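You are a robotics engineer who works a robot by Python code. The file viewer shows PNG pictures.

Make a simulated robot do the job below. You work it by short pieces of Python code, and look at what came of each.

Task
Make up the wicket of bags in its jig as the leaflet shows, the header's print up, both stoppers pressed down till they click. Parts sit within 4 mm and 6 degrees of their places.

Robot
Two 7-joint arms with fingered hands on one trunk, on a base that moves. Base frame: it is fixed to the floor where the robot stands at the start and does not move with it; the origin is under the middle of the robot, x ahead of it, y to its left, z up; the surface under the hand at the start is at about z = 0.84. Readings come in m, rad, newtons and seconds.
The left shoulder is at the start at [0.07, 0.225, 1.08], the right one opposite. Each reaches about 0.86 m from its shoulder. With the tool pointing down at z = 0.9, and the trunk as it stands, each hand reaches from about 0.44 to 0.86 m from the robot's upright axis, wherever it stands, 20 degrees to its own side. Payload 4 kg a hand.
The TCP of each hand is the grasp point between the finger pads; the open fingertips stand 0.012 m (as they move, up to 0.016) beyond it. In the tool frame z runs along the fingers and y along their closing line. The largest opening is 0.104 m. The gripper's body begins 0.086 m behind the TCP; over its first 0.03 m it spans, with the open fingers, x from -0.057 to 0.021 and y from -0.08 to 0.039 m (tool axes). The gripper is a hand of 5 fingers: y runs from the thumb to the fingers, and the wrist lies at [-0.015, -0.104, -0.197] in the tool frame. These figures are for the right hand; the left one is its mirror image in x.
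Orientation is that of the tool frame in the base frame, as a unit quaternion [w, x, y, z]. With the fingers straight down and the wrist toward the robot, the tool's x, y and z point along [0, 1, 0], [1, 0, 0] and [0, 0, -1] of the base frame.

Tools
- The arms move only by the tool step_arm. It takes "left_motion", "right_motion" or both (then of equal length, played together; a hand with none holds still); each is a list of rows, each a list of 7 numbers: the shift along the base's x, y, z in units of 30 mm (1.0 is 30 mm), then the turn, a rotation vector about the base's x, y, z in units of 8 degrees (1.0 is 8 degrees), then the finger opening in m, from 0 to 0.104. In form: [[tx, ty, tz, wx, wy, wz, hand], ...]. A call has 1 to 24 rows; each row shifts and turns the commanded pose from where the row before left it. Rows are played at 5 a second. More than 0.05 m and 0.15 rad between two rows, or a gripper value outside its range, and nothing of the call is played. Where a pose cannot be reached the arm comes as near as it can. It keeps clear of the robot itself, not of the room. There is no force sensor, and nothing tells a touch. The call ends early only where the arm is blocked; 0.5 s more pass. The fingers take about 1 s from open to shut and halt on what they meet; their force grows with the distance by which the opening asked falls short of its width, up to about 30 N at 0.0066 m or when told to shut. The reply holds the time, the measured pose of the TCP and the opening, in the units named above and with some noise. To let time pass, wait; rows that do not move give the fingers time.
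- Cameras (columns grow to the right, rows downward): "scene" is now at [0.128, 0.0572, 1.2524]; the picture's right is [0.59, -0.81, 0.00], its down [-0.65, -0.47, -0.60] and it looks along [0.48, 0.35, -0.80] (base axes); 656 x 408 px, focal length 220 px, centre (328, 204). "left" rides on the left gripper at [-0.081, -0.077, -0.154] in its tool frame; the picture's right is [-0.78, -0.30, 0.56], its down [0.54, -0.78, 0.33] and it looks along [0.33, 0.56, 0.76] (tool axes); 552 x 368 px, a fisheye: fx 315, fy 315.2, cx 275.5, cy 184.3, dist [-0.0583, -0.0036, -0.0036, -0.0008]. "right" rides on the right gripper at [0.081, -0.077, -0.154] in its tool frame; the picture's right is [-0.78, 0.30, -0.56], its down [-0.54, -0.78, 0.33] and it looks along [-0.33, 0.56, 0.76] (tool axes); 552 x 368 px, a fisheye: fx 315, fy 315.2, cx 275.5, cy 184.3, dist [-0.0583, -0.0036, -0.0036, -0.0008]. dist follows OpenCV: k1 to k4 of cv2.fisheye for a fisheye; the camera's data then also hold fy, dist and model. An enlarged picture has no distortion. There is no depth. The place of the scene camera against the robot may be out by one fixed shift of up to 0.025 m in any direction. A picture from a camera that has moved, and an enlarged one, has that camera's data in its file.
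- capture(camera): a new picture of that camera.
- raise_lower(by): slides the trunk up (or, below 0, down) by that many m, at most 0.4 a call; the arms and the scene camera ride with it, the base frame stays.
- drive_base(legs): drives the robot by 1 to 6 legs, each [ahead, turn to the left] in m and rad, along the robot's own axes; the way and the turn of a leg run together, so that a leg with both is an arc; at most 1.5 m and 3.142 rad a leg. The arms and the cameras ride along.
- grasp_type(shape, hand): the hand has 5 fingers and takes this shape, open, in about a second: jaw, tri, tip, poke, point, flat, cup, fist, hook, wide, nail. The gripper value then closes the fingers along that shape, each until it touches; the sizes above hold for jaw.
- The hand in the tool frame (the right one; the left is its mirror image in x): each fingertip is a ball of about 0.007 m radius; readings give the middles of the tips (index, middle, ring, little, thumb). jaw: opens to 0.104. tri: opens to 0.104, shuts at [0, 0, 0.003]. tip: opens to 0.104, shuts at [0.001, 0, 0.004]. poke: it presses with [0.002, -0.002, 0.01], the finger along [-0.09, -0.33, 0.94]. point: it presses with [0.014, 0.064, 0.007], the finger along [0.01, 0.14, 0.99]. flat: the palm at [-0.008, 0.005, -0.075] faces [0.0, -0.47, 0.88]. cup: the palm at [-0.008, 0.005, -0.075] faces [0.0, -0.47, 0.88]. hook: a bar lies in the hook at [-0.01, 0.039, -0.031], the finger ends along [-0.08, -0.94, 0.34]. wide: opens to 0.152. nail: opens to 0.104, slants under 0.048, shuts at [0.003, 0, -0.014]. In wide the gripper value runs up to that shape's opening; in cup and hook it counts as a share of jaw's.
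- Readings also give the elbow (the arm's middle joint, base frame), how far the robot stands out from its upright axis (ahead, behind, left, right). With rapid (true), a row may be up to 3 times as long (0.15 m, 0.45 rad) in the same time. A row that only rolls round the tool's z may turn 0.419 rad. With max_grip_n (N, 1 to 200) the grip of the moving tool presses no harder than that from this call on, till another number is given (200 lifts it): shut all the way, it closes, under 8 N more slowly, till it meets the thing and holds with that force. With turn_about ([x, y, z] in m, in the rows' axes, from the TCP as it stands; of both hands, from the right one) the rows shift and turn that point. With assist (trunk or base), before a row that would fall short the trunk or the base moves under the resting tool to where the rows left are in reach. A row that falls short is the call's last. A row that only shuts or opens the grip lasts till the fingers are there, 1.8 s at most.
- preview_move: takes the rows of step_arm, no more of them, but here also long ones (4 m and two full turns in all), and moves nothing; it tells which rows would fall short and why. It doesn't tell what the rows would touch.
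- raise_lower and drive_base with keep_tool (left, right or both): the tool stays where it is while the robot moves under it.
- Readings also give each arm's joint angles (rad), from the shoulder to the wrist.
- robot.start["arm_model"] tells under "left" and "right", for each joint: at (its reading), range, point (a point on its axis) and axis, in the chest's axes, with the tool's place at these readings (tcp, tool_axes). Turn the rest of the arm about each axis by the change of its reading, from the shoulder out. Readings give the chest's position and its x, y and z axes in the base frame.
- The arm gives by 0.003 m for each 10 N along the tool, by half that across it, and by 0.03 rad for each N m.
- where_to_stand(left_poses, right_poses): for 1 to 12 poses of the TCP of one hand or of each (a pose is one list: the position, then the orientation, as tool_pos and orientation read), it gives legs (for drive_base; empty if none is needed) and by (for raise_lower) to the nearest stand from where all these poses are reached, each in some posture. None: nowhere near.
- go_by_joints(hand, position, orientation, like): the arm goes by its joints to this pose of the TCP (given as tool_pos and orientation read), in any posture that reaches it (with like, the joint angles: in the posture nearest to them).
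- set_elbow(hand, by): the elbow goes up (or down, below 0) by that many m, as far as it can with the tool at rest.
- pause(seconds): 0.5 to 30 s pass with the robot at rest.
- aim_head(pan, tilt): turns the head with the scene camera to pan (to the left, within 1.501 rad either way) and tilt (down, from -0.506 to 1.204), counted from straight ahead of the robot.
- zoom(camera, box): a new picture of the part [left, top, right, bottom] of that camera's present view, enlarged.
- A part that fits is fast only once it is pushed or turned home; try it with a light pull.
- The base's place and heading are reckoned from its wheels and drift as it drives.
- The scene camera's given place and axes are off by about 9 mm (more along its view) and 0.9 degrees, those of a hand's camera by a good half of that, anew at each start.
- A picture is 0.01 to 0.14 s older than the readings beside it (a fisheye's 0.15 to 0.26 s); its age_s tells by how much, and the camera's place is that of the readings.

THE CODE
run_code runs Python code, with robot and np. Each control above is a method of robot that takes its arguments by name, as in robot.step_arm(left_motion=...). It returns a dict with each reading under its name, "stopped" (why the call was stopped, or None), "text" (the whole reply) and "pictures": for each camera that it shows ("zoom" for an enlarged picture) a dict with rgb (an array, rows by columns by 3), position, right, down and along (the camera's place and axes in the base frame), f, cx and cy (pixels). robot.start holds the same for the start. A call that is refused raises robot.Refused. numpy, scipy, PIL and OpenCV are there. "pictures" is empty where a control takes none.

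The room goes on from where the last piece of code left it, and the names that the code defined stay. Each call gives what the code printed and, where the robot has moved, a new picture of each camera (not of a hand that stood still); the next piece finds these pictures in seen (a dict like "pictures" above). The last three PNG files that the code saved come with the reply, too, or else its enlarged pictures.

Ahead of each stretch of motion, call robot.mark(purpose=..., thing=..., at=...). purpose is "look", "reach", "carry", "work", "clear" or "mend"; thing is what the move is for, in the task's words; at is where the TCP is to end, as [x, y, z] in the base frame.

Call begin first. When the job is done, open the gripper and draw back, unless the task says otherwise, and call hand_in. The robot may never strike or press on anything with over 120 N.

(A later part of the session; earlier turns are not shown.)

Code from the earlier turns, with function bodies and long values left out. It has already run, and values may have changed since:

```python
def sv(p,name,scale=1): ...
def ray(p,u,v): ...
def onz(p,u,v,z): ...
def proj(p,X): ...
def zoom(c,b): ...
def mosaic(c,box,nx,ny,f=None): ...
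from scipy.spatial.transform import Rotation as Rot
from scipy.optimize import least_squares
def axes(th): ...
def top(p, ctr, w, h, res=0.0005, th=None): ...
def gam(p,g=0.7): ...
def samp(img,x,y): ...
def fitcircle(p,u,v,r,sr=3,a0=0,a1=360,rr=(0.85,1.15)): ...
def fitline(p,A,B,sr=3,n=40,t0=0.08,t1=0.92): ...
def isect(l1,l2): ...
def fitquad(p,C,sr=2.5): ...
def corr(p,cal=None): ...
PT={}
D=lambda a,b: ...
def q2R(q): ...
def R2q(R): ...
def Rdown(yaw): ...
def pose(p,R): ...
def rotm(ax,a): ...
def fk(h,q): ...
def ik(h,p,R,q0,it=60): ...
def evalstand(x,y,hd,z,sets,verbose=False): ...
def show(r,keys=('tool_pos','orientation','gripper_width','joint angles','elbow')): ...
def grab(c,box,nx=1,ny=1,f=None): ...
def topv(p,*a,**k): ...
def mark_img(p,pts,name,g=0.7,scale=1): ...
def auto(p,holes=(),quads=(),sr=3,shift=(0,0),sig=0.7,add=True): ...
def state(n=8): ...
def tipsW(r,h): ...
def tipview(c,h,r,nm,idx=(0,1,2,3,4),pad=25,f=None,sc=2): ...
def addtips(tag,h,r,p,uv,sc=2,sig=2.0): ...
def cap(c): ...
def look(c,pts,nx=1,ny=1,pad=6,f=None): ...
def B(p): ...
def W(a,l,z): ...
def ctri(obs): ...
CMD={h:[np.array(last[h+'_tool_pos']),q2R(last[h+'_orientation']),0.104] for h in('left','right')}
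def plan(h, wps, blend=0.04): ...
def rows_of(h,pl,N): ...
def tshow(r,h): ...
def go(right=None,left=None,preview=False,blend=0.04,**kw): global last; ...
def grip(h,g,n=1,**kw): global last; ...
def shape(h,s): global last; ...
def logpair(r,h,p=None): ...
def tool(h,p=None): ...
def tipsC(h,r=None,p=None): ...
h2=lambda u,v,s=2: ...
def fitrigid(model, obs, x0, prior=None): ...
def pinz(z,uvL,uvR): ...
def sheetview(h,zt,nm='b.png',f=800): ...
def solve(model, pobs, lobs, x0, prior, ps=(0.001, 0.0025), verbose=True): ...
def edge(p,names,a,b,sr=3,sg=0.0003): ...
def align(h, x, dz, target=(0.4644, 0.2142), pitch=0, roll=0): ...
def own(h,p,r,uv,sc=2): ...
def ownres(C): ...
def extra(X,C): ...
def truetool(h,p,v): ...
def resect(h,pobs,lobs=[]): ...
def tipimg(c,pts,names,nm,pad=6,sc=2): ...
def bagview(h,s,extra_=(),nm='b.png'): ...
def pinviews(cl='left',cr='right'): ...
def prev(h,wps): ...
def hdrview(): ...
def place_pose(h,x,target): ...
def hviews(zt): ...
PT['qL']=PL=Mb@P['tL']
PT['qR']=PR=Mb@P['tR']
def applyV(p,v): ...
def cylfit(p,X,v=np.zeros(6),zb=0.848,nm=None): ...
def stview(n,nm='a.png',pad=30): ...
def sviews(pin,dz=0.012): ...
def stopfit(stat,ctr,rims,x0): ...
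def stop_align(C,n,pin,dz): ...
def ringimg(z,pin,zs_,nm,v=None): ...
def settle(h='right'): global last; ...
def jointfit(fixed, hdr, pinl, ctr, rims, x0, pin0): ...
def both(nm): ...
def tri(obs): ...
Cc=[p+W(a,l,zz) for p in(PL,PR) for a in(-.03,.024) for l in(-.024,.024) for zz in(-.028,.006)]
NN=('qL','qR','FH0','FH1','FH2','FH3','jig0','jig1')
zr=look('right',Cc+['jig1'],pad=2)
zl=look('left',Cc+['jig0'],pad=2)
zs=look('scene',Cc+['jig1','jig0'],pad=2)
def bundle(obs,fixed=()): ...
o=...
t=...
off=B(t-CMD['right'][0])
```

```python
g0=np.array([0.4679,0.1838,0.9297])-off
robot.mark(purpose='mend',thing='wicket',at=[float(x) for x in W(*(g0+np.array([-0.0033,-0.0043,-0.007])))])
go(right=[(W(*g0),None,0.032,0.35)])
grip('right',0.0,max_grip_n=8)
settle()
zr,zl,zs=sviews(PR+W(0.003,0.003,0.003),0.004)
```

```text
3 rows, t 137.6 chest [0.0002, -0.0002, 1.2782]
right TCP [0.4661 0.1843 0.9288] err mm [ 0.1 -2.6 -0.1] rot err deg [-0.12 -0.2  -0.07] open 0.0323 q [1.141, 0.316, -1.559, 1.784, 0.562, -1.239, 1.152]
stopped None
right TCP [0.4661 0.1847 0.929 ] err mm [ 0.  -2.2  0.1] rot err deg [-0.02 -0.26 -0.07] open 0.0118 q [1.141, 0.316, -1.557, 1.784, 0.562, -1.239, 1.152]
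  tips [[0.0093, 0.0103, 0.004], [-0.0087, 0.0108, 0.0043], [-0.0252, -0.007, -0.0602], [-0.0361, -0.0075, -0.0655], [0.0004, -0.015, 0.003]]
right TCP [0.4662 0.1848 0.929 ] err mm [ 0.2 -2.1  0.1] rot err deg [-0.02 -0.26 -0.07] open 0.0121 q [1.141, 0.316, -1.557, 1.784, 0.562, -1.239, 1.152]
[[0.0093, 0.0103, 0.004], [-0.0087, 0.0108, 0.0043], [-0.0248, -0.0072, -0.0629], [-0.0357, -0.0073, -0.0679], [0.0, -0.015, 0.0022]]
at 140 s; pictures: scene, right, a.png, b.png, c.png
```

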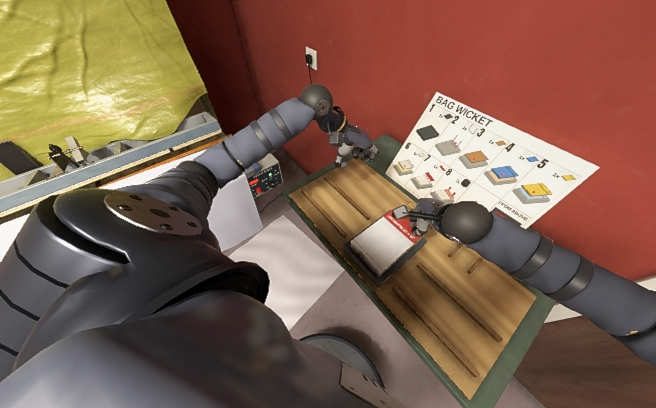

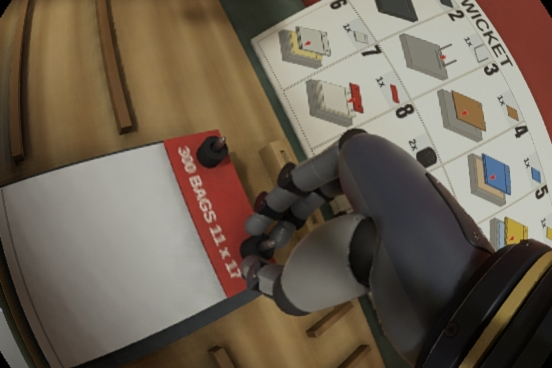

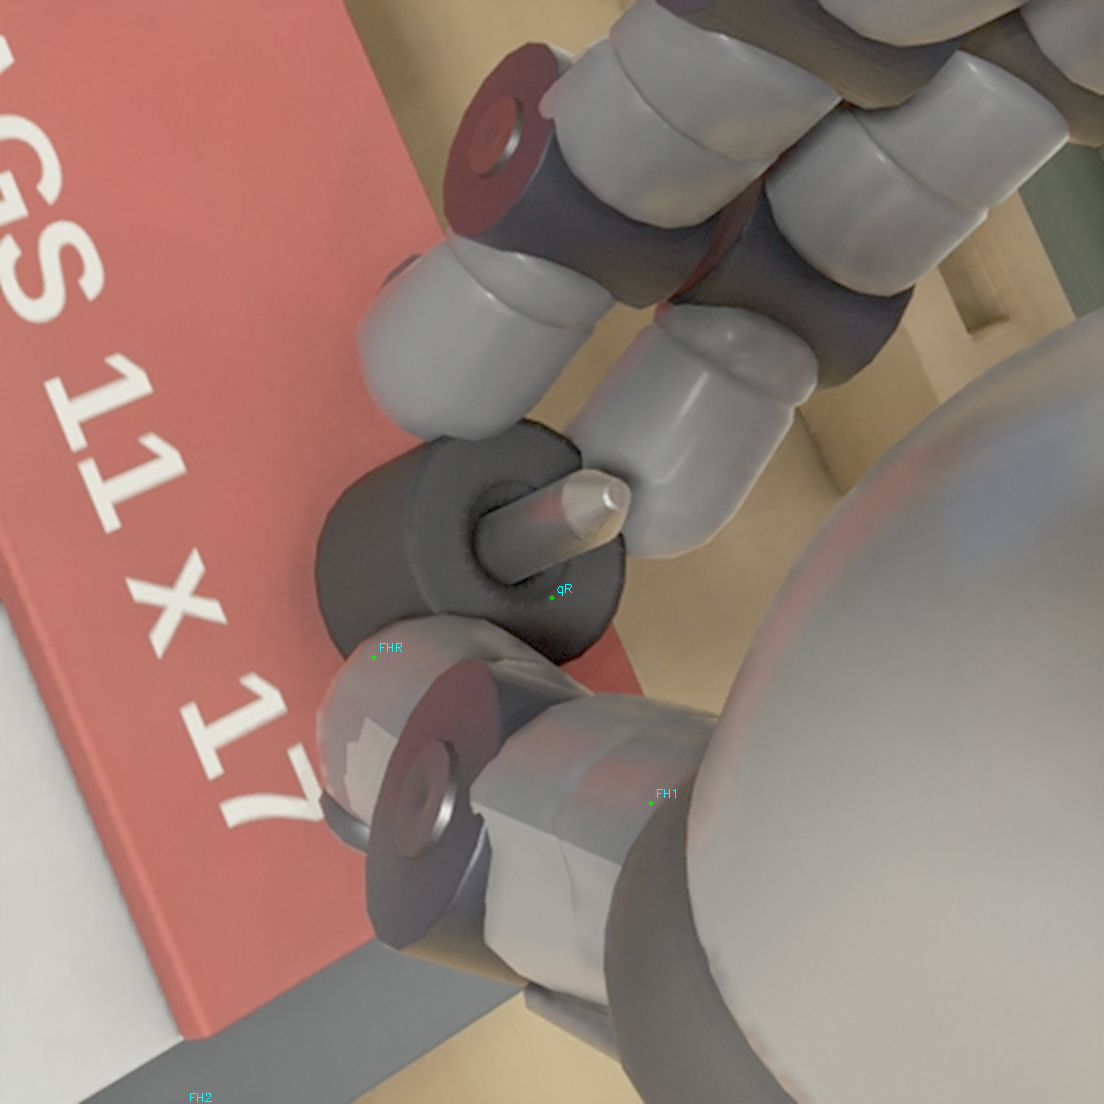

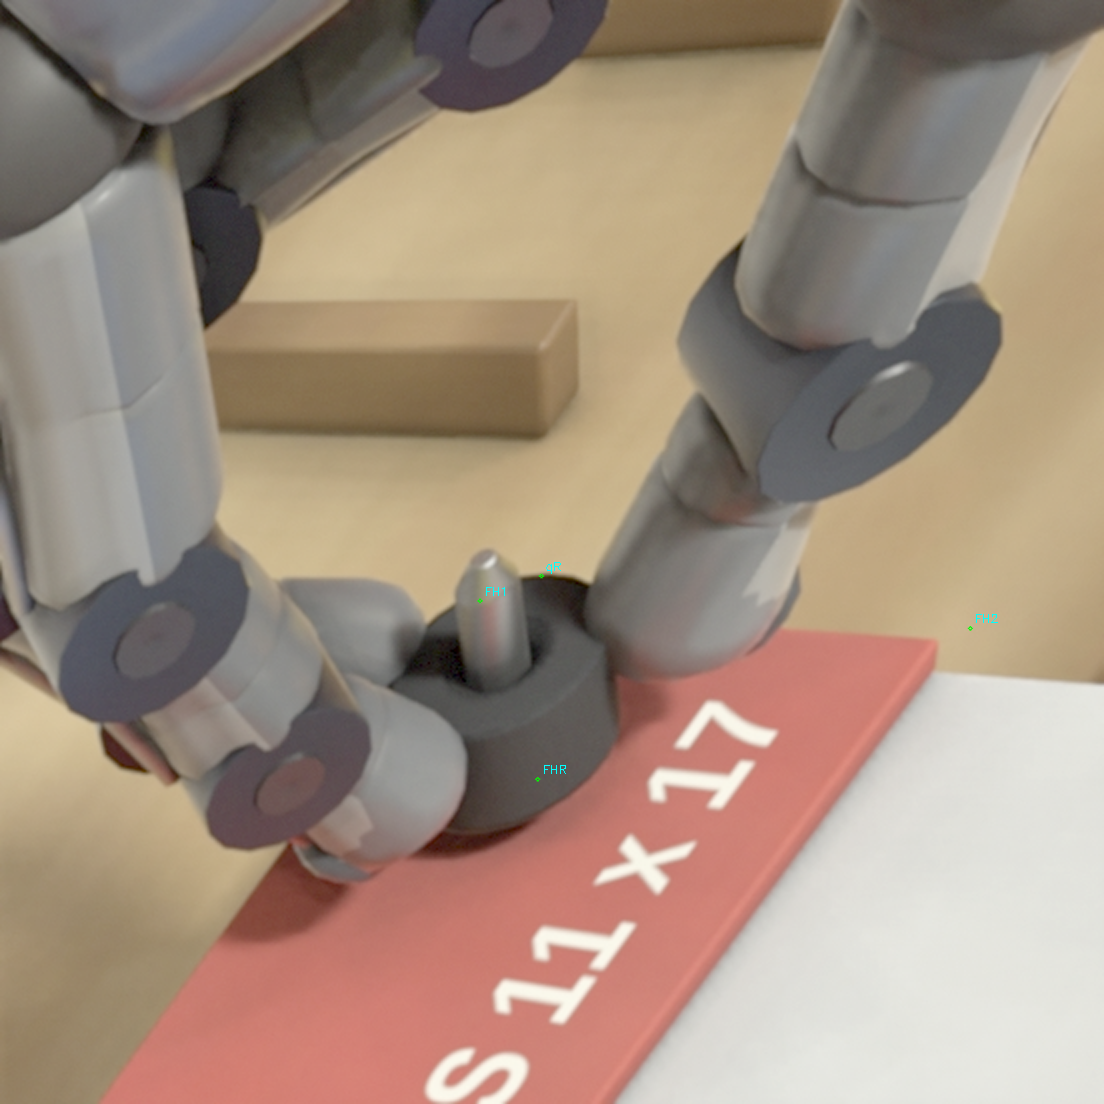

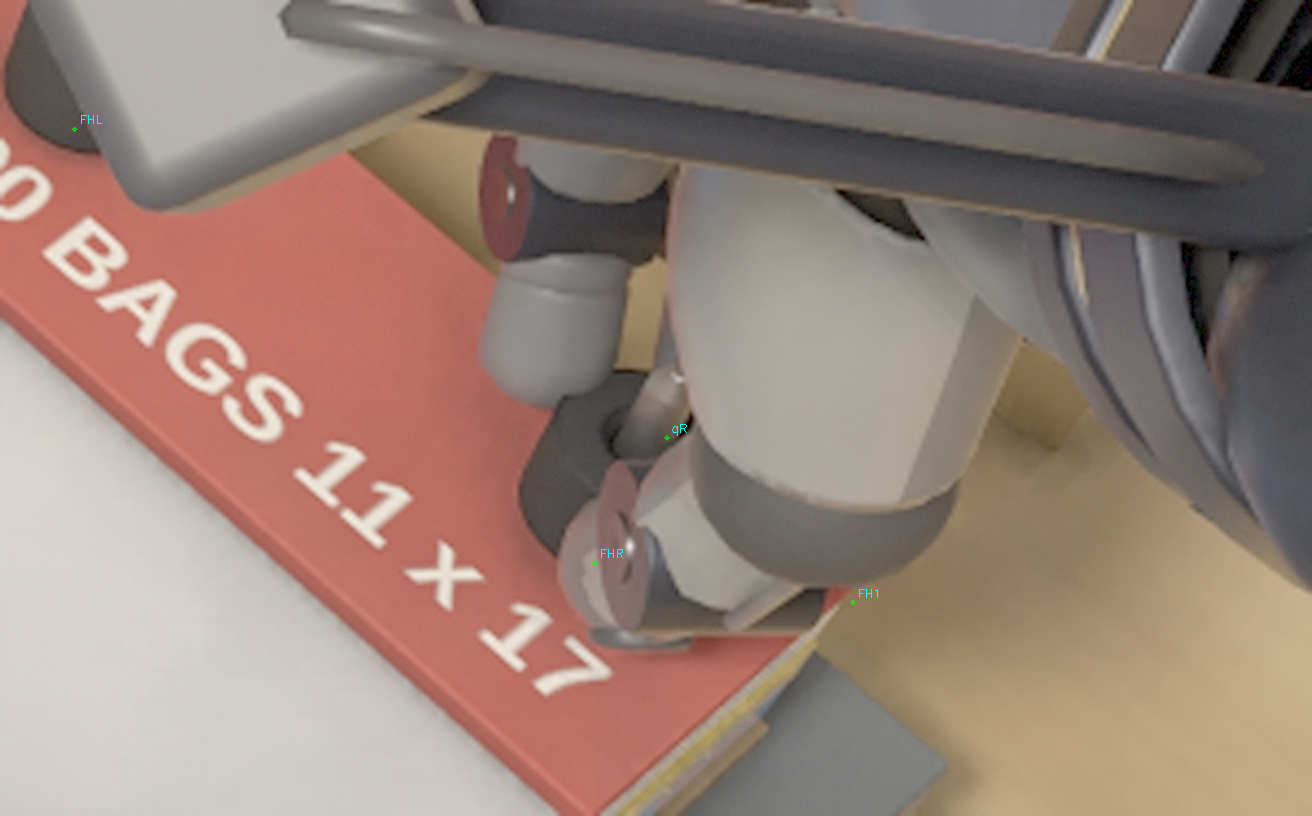

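```python
g1=g0+np.array([-0.0030,-0.0043,-0.007])
go(right=[(W(*g1),None,None,0.08),(W(g1[0],g1[1],g1[2]-0.002),None,None,0.05)],blend=0.001)
settle()
def three():
    zr=look('right',Cc+['jig1'],pad=2);mark_img(zr,{n:proj(corr(zr),PT[n]) for n in NN},'a.png',scale=2,g=.5)
    zl=look('left',Cc+['jig0'],pad=2);mark_img(zl,{n:proj(corr(zl),PT[n]) for n in NN},'b.png',scale=2,g=.5)
    zs=look('scene',Cc+['jig1','jig0'],pad=2);mark_img(zs,{n:proj(corr(zs),PT[n]) for n in NN},'c.png',scale=2,g=.5)
    return zr,zl,zs
zr,zl,zs=three()
```

```text
2 rows, t 140.7 chest [-0.0009, 0.0001, 1.2768]
right TCP [0.4625 0.1824 0.9237] err mm [-0.5 -0.1  3.8] rot err deg [ 0.08 -0.31  0.04] open 0.0114 q [1.126, 0.326, -1.564, 1.796, 0.538, -1.232, 1.161]
right TCP [0.4626 0.1821 0.9236] err mm [-0.4 -0.5  3.7] rot err deg [ 0.08 -0.31  0.04] open 0.0116 q [1.126, 0.326, -1.564, 1.796, 0.539, -1.232, 1.161]
[[0.0084, 0.0099, 0.0032], [-0.0088, 0.0089, 0.0034], [-0.0251, -0.0043, -0.0652], [-0.0371, -0.0067, -0.0707], [-0.0002, -0.015, 0.0033]]
at 141 s; pictures: scene, right, a.png, b.png, c.png
```

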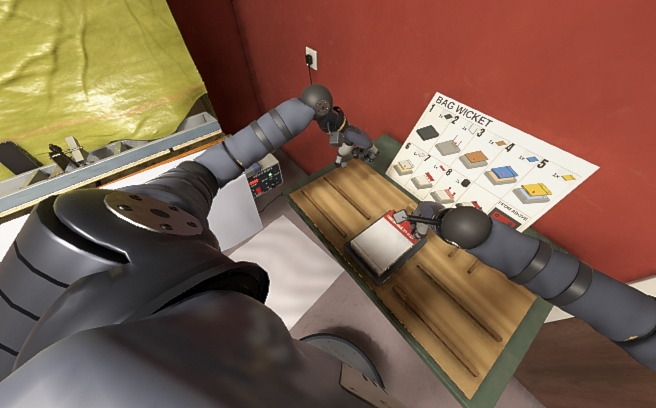

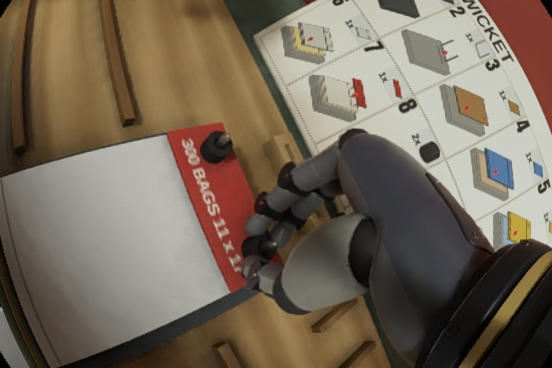

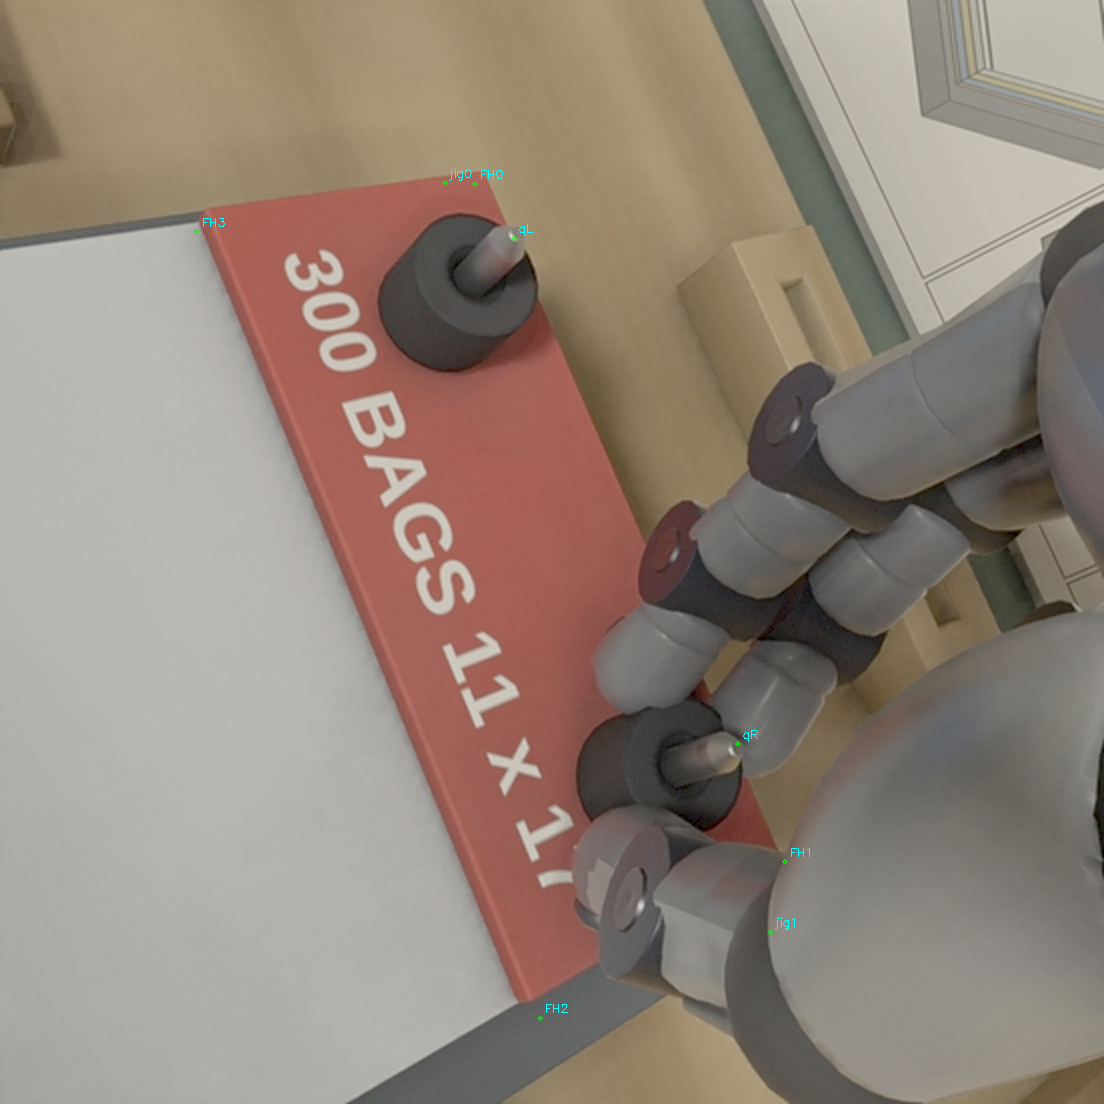

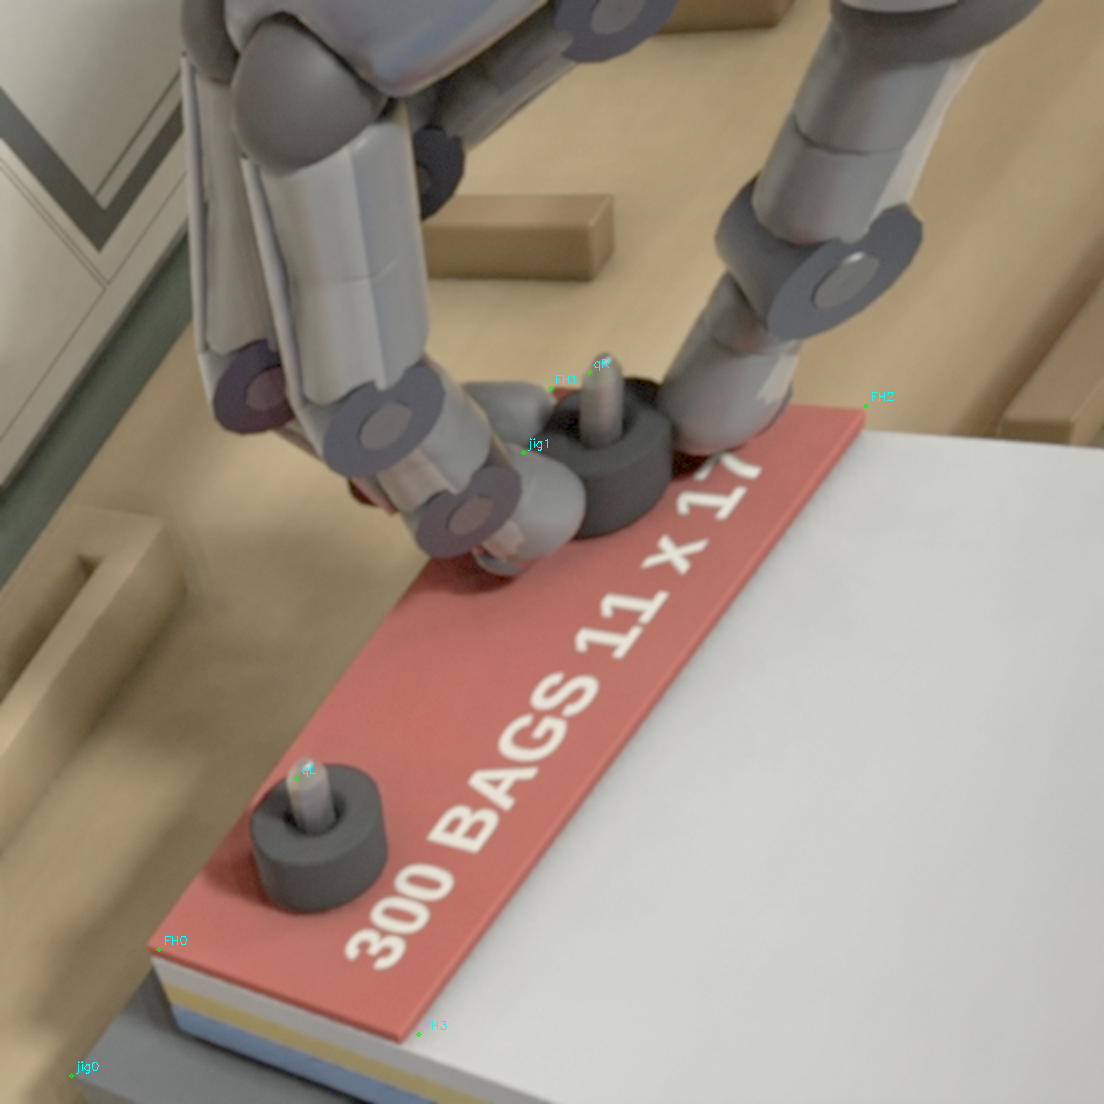

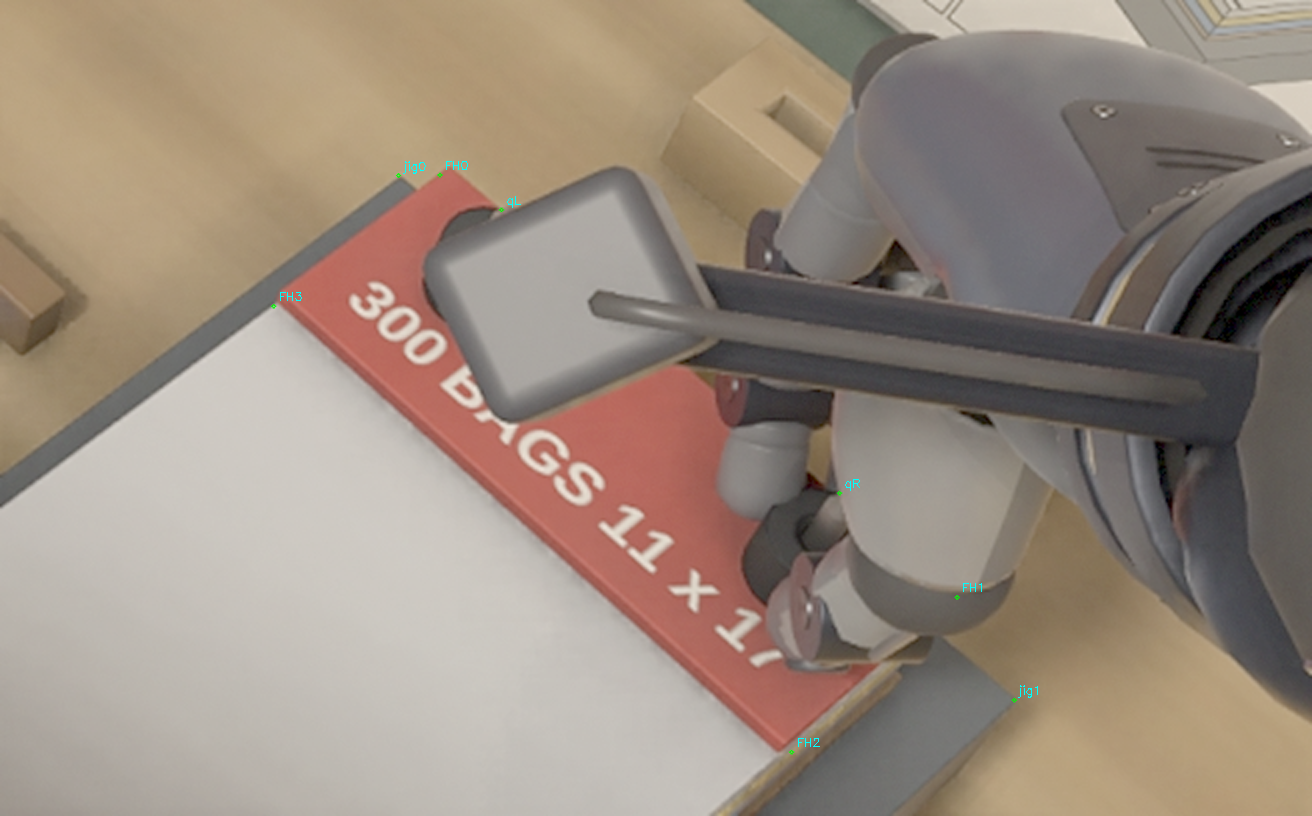

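```python
o=bundle([('tL',zr,513,233),('tR',zr,731,748),('sL',zr,475,277),('sR',zr,685,764),('H0',zr,484,172),('H3',zr,206,209),('H2',zr,528,998),
('tL',zl,308,766),('tR',zl,604,359),('sL',zl,316,817),('sR',zl,601,428),('H0',zl,149,943),('H3',zl,402,1036),('H2',zl,865,409),('jig0',zl,70,1078),
('H0',zs,450,167),('H3',zs,281,294),('H2',zs,783,744),('jig0',zs,401,179),('jig1',zs,1015,703)],fixed=('jig0','jig1'))
```

```text
H0 [0.4824 0.2698 0.9082]
H2 [0.4385 0.1607 0.9081]
H3 [0.4387 0.2701 0.9079]
sL [0.4638 0.2487 0.9223]
sR [0.4641 0.1786 0.9217]
tL [0.4628 0.2488 0.9354]
tR [0.4631 0.1788 0.9343]
max res 1.3 [('right', array([ 0.4, -0.9, -0.3])), ('left', array([ 0.8, -0.4, -1. ])), ('scene', array([-0.4, -0.1,  0.2]))]
at 141 s; pictures: none, as the robot has not moved
```

```python
g2=np.array([g1[0]+0.0013,g1[1]+0.0003,g1[2]])
go(right=[(W(*g2),None,None,0.05)])
away=W(0.47,0.03,1.0)
robot.mark(purpose='clear',thing='second stopper',at=[float(x) for x in away])
grip('right',0.036)
go(right=[(W(g2[0],g2[1],0.956),None,None,0.5)])
settle()
zr,zl,zs=three()
```

```text
1 rows, t 141.8 chest [-0.0005, 0.0003, 1.2767]
right TCP [0.465  0.1822 0.9231] err mm [ 0.7 -0.7  1.2] rot err deg [-0.02 -0.26  0.04] open 0.0115 q [1.127, 0.326, -1.562, 1.792, 0.545, -1.234, 1.155]
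stopped None
right TCP [0.4641 0.1819 0.9221] err mm [-0.2 -0.9  0.2] rot err deg [-0.12 -0.2   0.04] open 0.0371 q [1.127, 0.326, -1.562, 1.791, 0.545, -1.232, 1.155]
  tips [[0.0085, 0.0241, 0.0035], [-0.0085, 0.0244, 0.0039], [-0.0244, -0.0068, -0.0557], [-0.0366, -0.0081, -0.0625], [0.0004, -0.0266, 0.0024]]
3 rows, t 144.6 chest [0.0003, 0.001, 1.2763]
right TCP [0.4649 0.1817 0.9559] err mm [ 0.6 -1.2 -0.1] rot err deg [-0.12 -0.2   0.04] open 0.0371 q [1.173, 0.33, -1.517, 1.834, 0.607, -1.293, 1.138]
right TCP [0.4648 0.1818 0.9558] err mm [ 0.5 -1.1 -0.2] rot err deg [-0.12 -0.2   0.04] open 0.0371 q [1.173, 0.33, -1.518, 1.834, 0.607, -1.293, 1.138]
[[0.0085, 0.0241, 0.0035], [-0.0085, 0.0244, 0.0039], [-0.0257, -0.0076, -0.0545], [-0.0365, -0.009, -0.0619], [0.0004, -0.0266, 0.0024]]
at 145 s; pictures: scene, right, a.png, b.png, c.png
```

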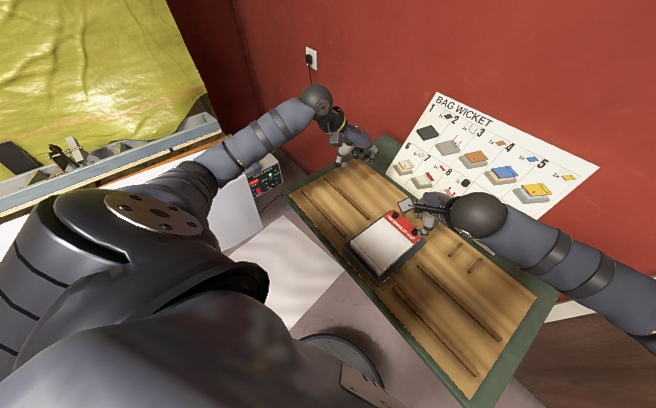

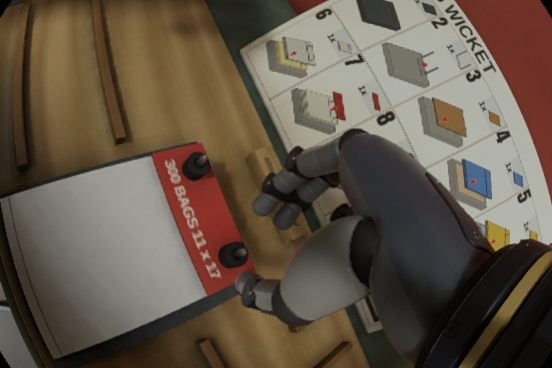

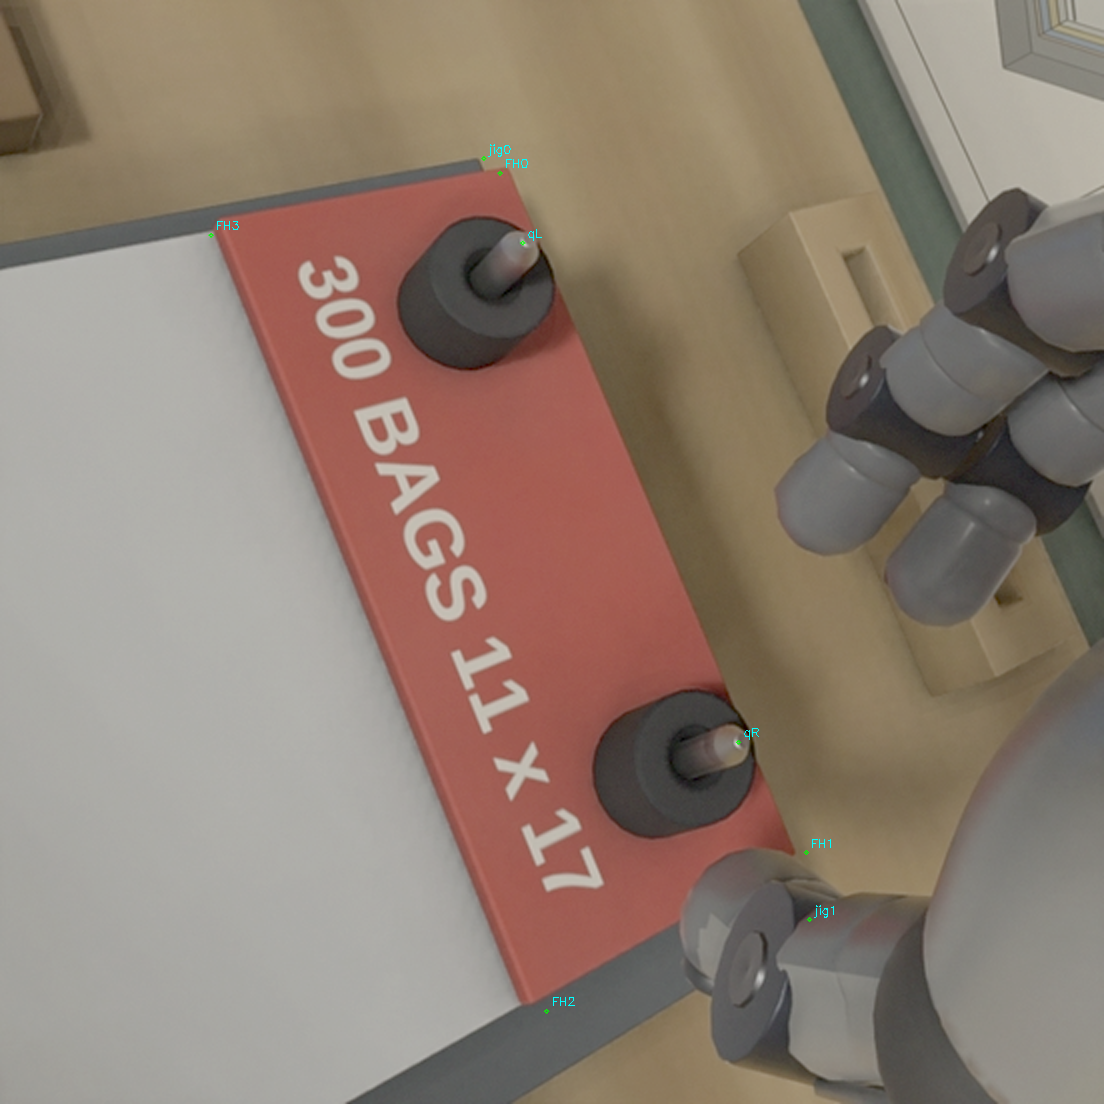

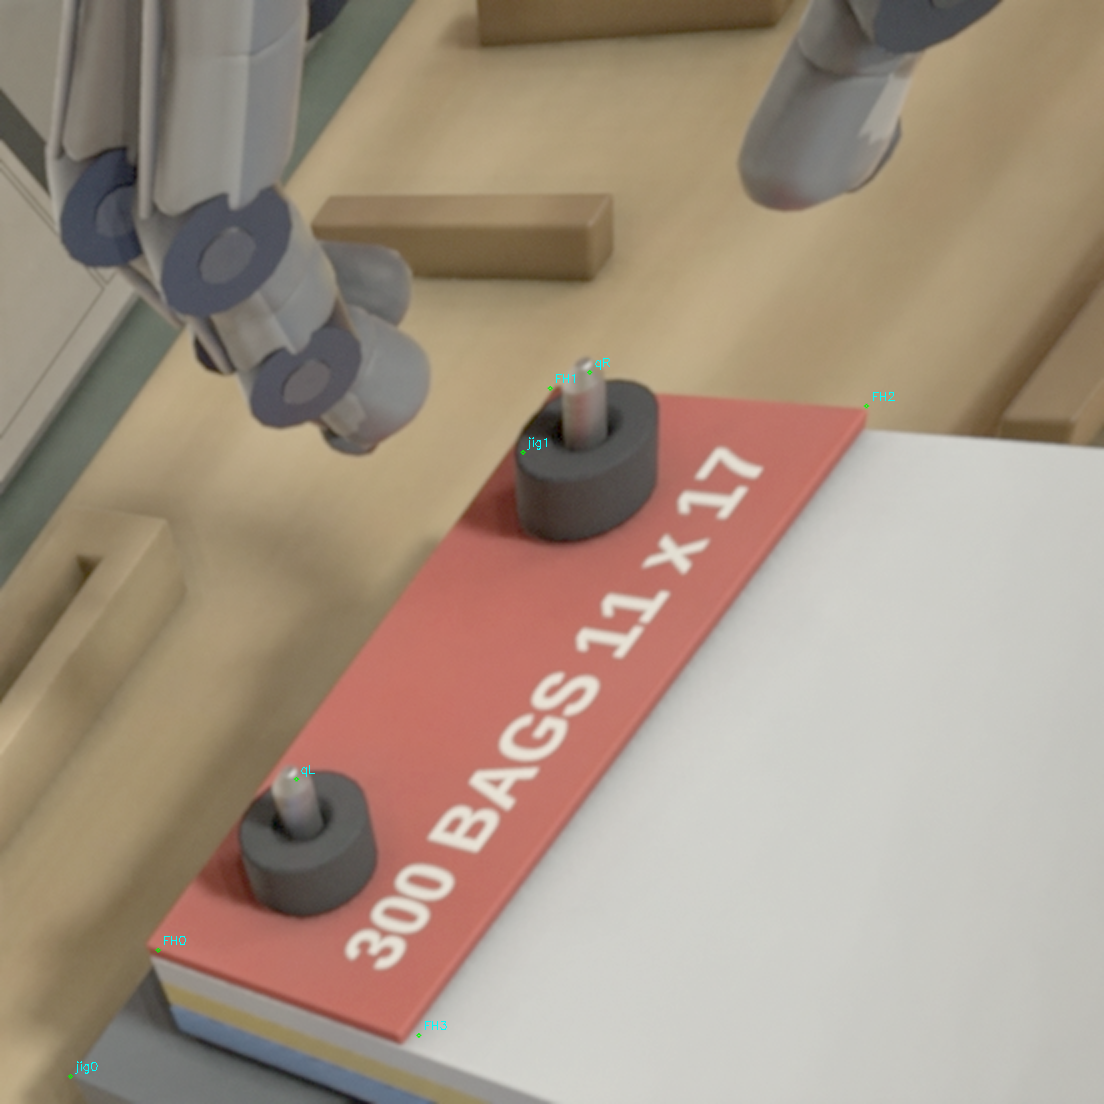

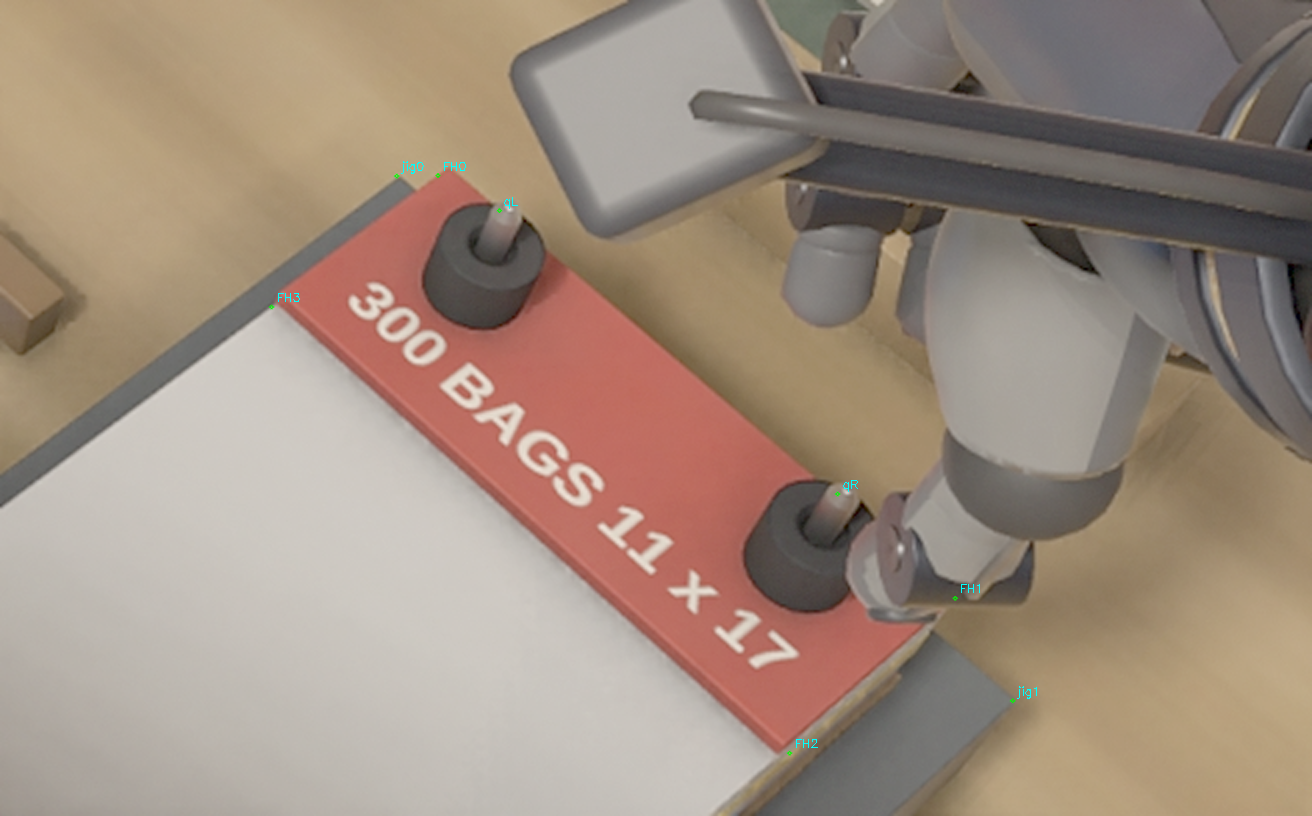

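```python
o=bundle([('tL',zr,526,242),('tR',zr,737,742),('sL',zr,493,279),('sR',zr,693,758),('H0',zr,510,170),('H3',zr,222,220),('H2',zr,534,1000),('jig0',zr,480,159),
('tL',zl,292,774),('tR',zl,585,364),('sL',zl,304,823),('sR',zl,586,432),('H0',zl,149,943),('H3',zl,402,1036),('H2',zl,865,409),('jig0',zl,70,1078),
('tL',zs,508,207),('tR',zs,845,490),('sL',zs,492,246),('sR',zs,823,527),('H0',zs,449,168),('H3',zs,280,295),('H2',zs,782,745),('jig0',zs,400,180),('jig1',zs,1014,704)],fixed=('jig0','jig1'))
for k,p in(('L','tL'),('R','tR')):
    P_=W(*o[p]);z_=look('left',[P_+W(a,l,zz) for a in(-.016,.016) for l in(-.014,.014) for zz in(-.028,.003)],pad=2);mark_img(z_,{},('a.png' if k=='L' else 'b.png'),scale=2,g=.5)
z_=look('left',['jig0','jig3','jig2','FH0',PR],pad=4);mark_img(z_,{},'c.png',scale=2,g=.5)
```

```text
H0 [0.4825 0.2698 0.9082]
H2 [0.4387 0.1607 0.908 ]
H3 [0.4389 0.2701 0.9078]
sL [0.4653 0.2498 0.922 ]
sR [0.4654 0.1799 0.9221]
tL [0.4649 0.2499 0.9343]
tR [0.465  0.18   0.9345]
max res 1.2 [('right', array([ 0.7, -0. ,  0.4])), ('left', array([ 0.9, -0.2, -0.7])), ('scene', array([-0.4, -0.1,  0. ]))]
at 145 s; pictures: a.png, b.png, c.png
```

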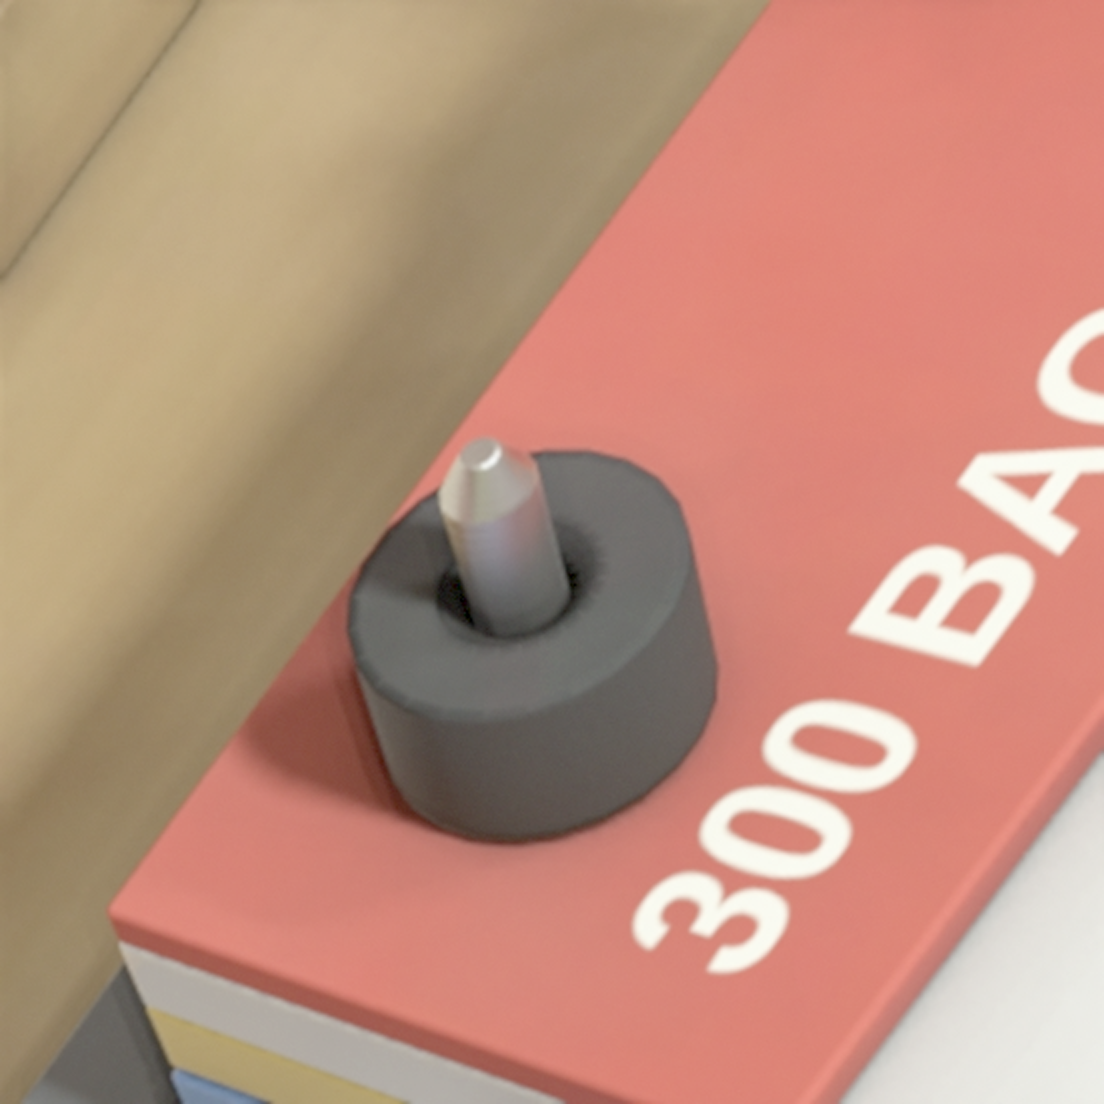

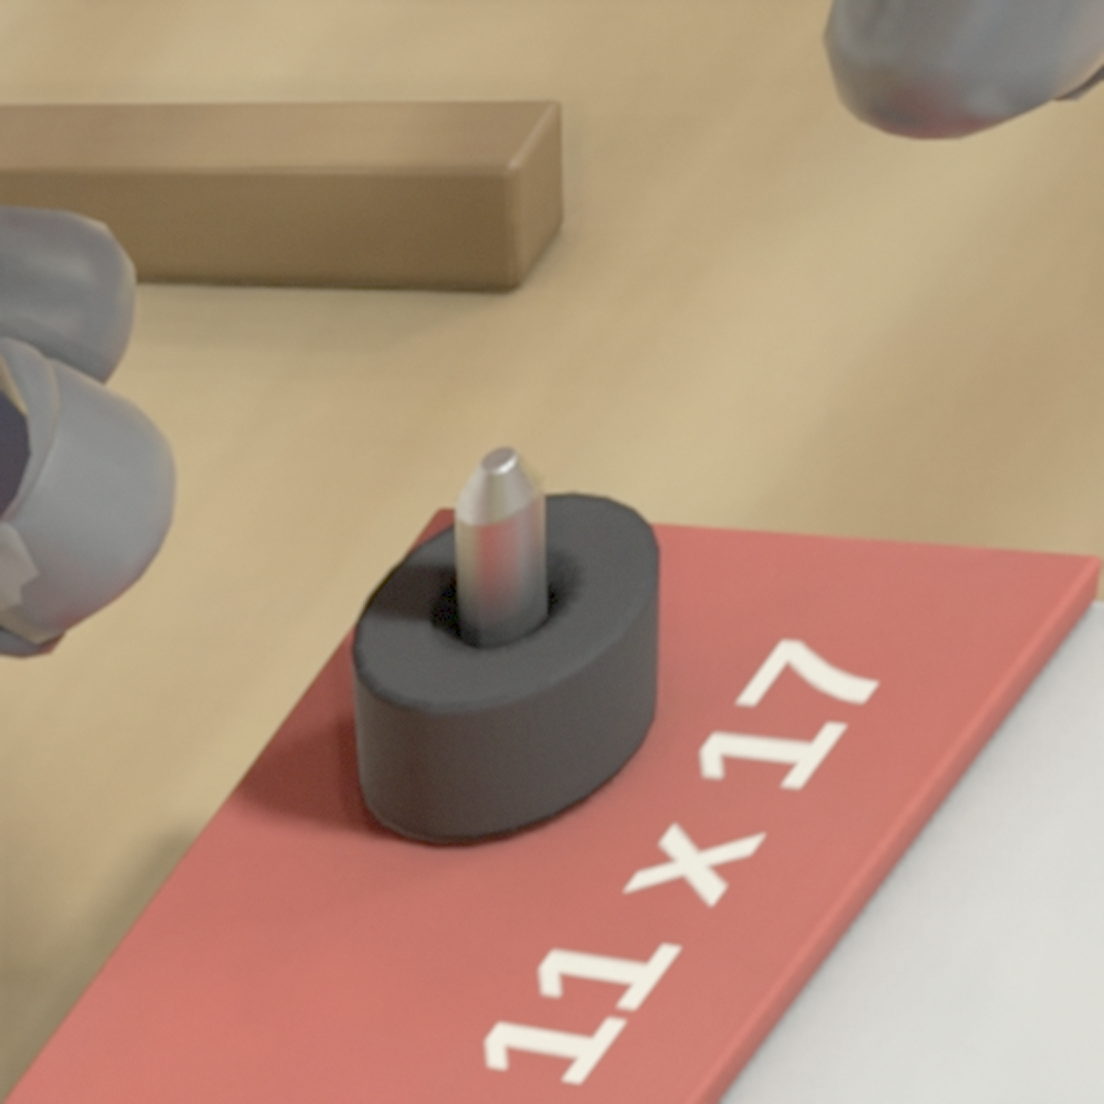

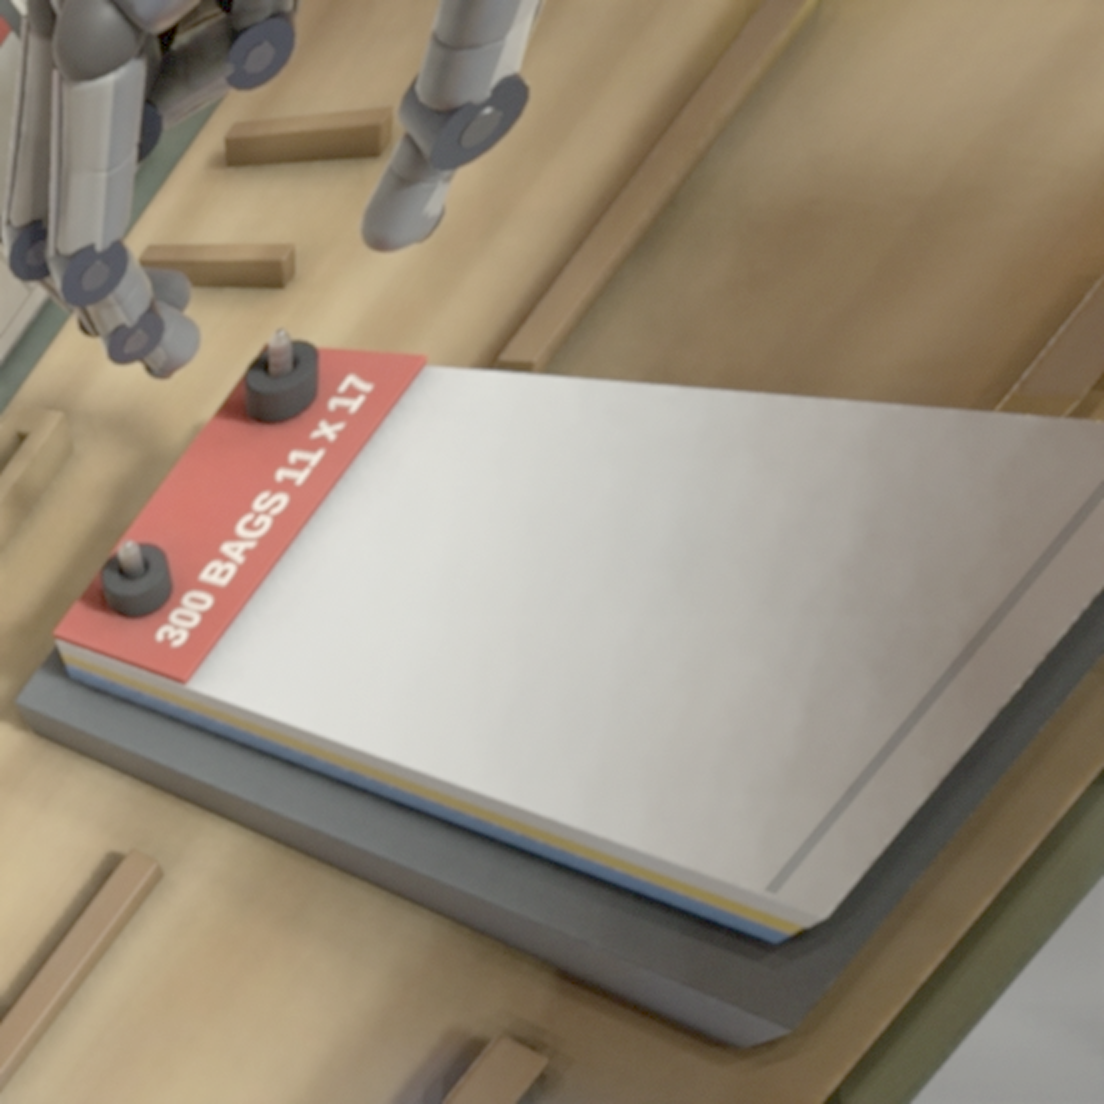

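```python
for n in ['c0','c1','c2','c3','cL','cR','b0','b1','b2','b3','bL','bR','y0','y1','y2','y3','yL','yR','w0','w1','w2','w3','wL','wR']: print(n,B(PT[n]))
for nm,l0 in(('a.png',0.158),('b.png',0.272)):
    z_=look('scene',[W(0.32+a,l0+l,zz) for a in(-.022,.03) for l in(-.022,.022) for zz in(0.872,0.905)],pad=1);mark_img(z_,{n:proj(corr(z_),PT[n]) for n in('jig2','jig3')},nm,scale=2,g=.5)
    if nm=='a.png': sR_=z_
    else: sL_=z_
sF_=look('scene',[W(0.48+a,0.158+l,zz) for a in(-.03,.022) for l in(-.018,.015) for zz in(0.872,0.91)],pad=1);mark_img(sF_,{n:proj(corr(sF_),PT[n]) for n in('jig1',)},'c.png',scale=2,g=.5)
```

```text
c0 [0.4683 0.1211 0.8657]
c1 [0.468  0.0113 0.8656]
c2 [0.2981 0.0113 0.8657]
c3 [0.2981 0.1213 0.8656]
cL [0.4513 0.1013 0.8657]
cR [0.4513 0.0312 0.8657]
b0 [0.4646 0.4205 0.87  ]
b1 [0.4647 0.3105 0.87  ]
b2 [0.2947 0.3102 0.87  ]
b3 [0.2949 0.4202 0.87  ]
bL [0.4477 0.4004 0.87  ]
bR [0.4477 0.3305 0.87  ]
y0 [ 0.4664 -0.0043  0.8699]
y1 [ 0.4661 -0.1153  0.87  ]
y2 [ 0.296  -0.1149  0.8699]
y3 [ 0.2958 -0.0047  0.8699]
yL [ 0.4493 -0.0249  0.87  ]
yR [ 0.4494 -0.095   0.87  ]
w0 [0.4641 0.5429 0.87  ]
w1 [0.464  0.4324 0.87  ]
w2 [0.2939 0.4323 0.8701]
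w3 [0.2934 0.5426 0.87  ]
wL [0.4469 0.5227 0.87  ]
wR [0.4469 0.4527 0.87  ]
at 145 s; pictures: a.png, b.png, c.png
```

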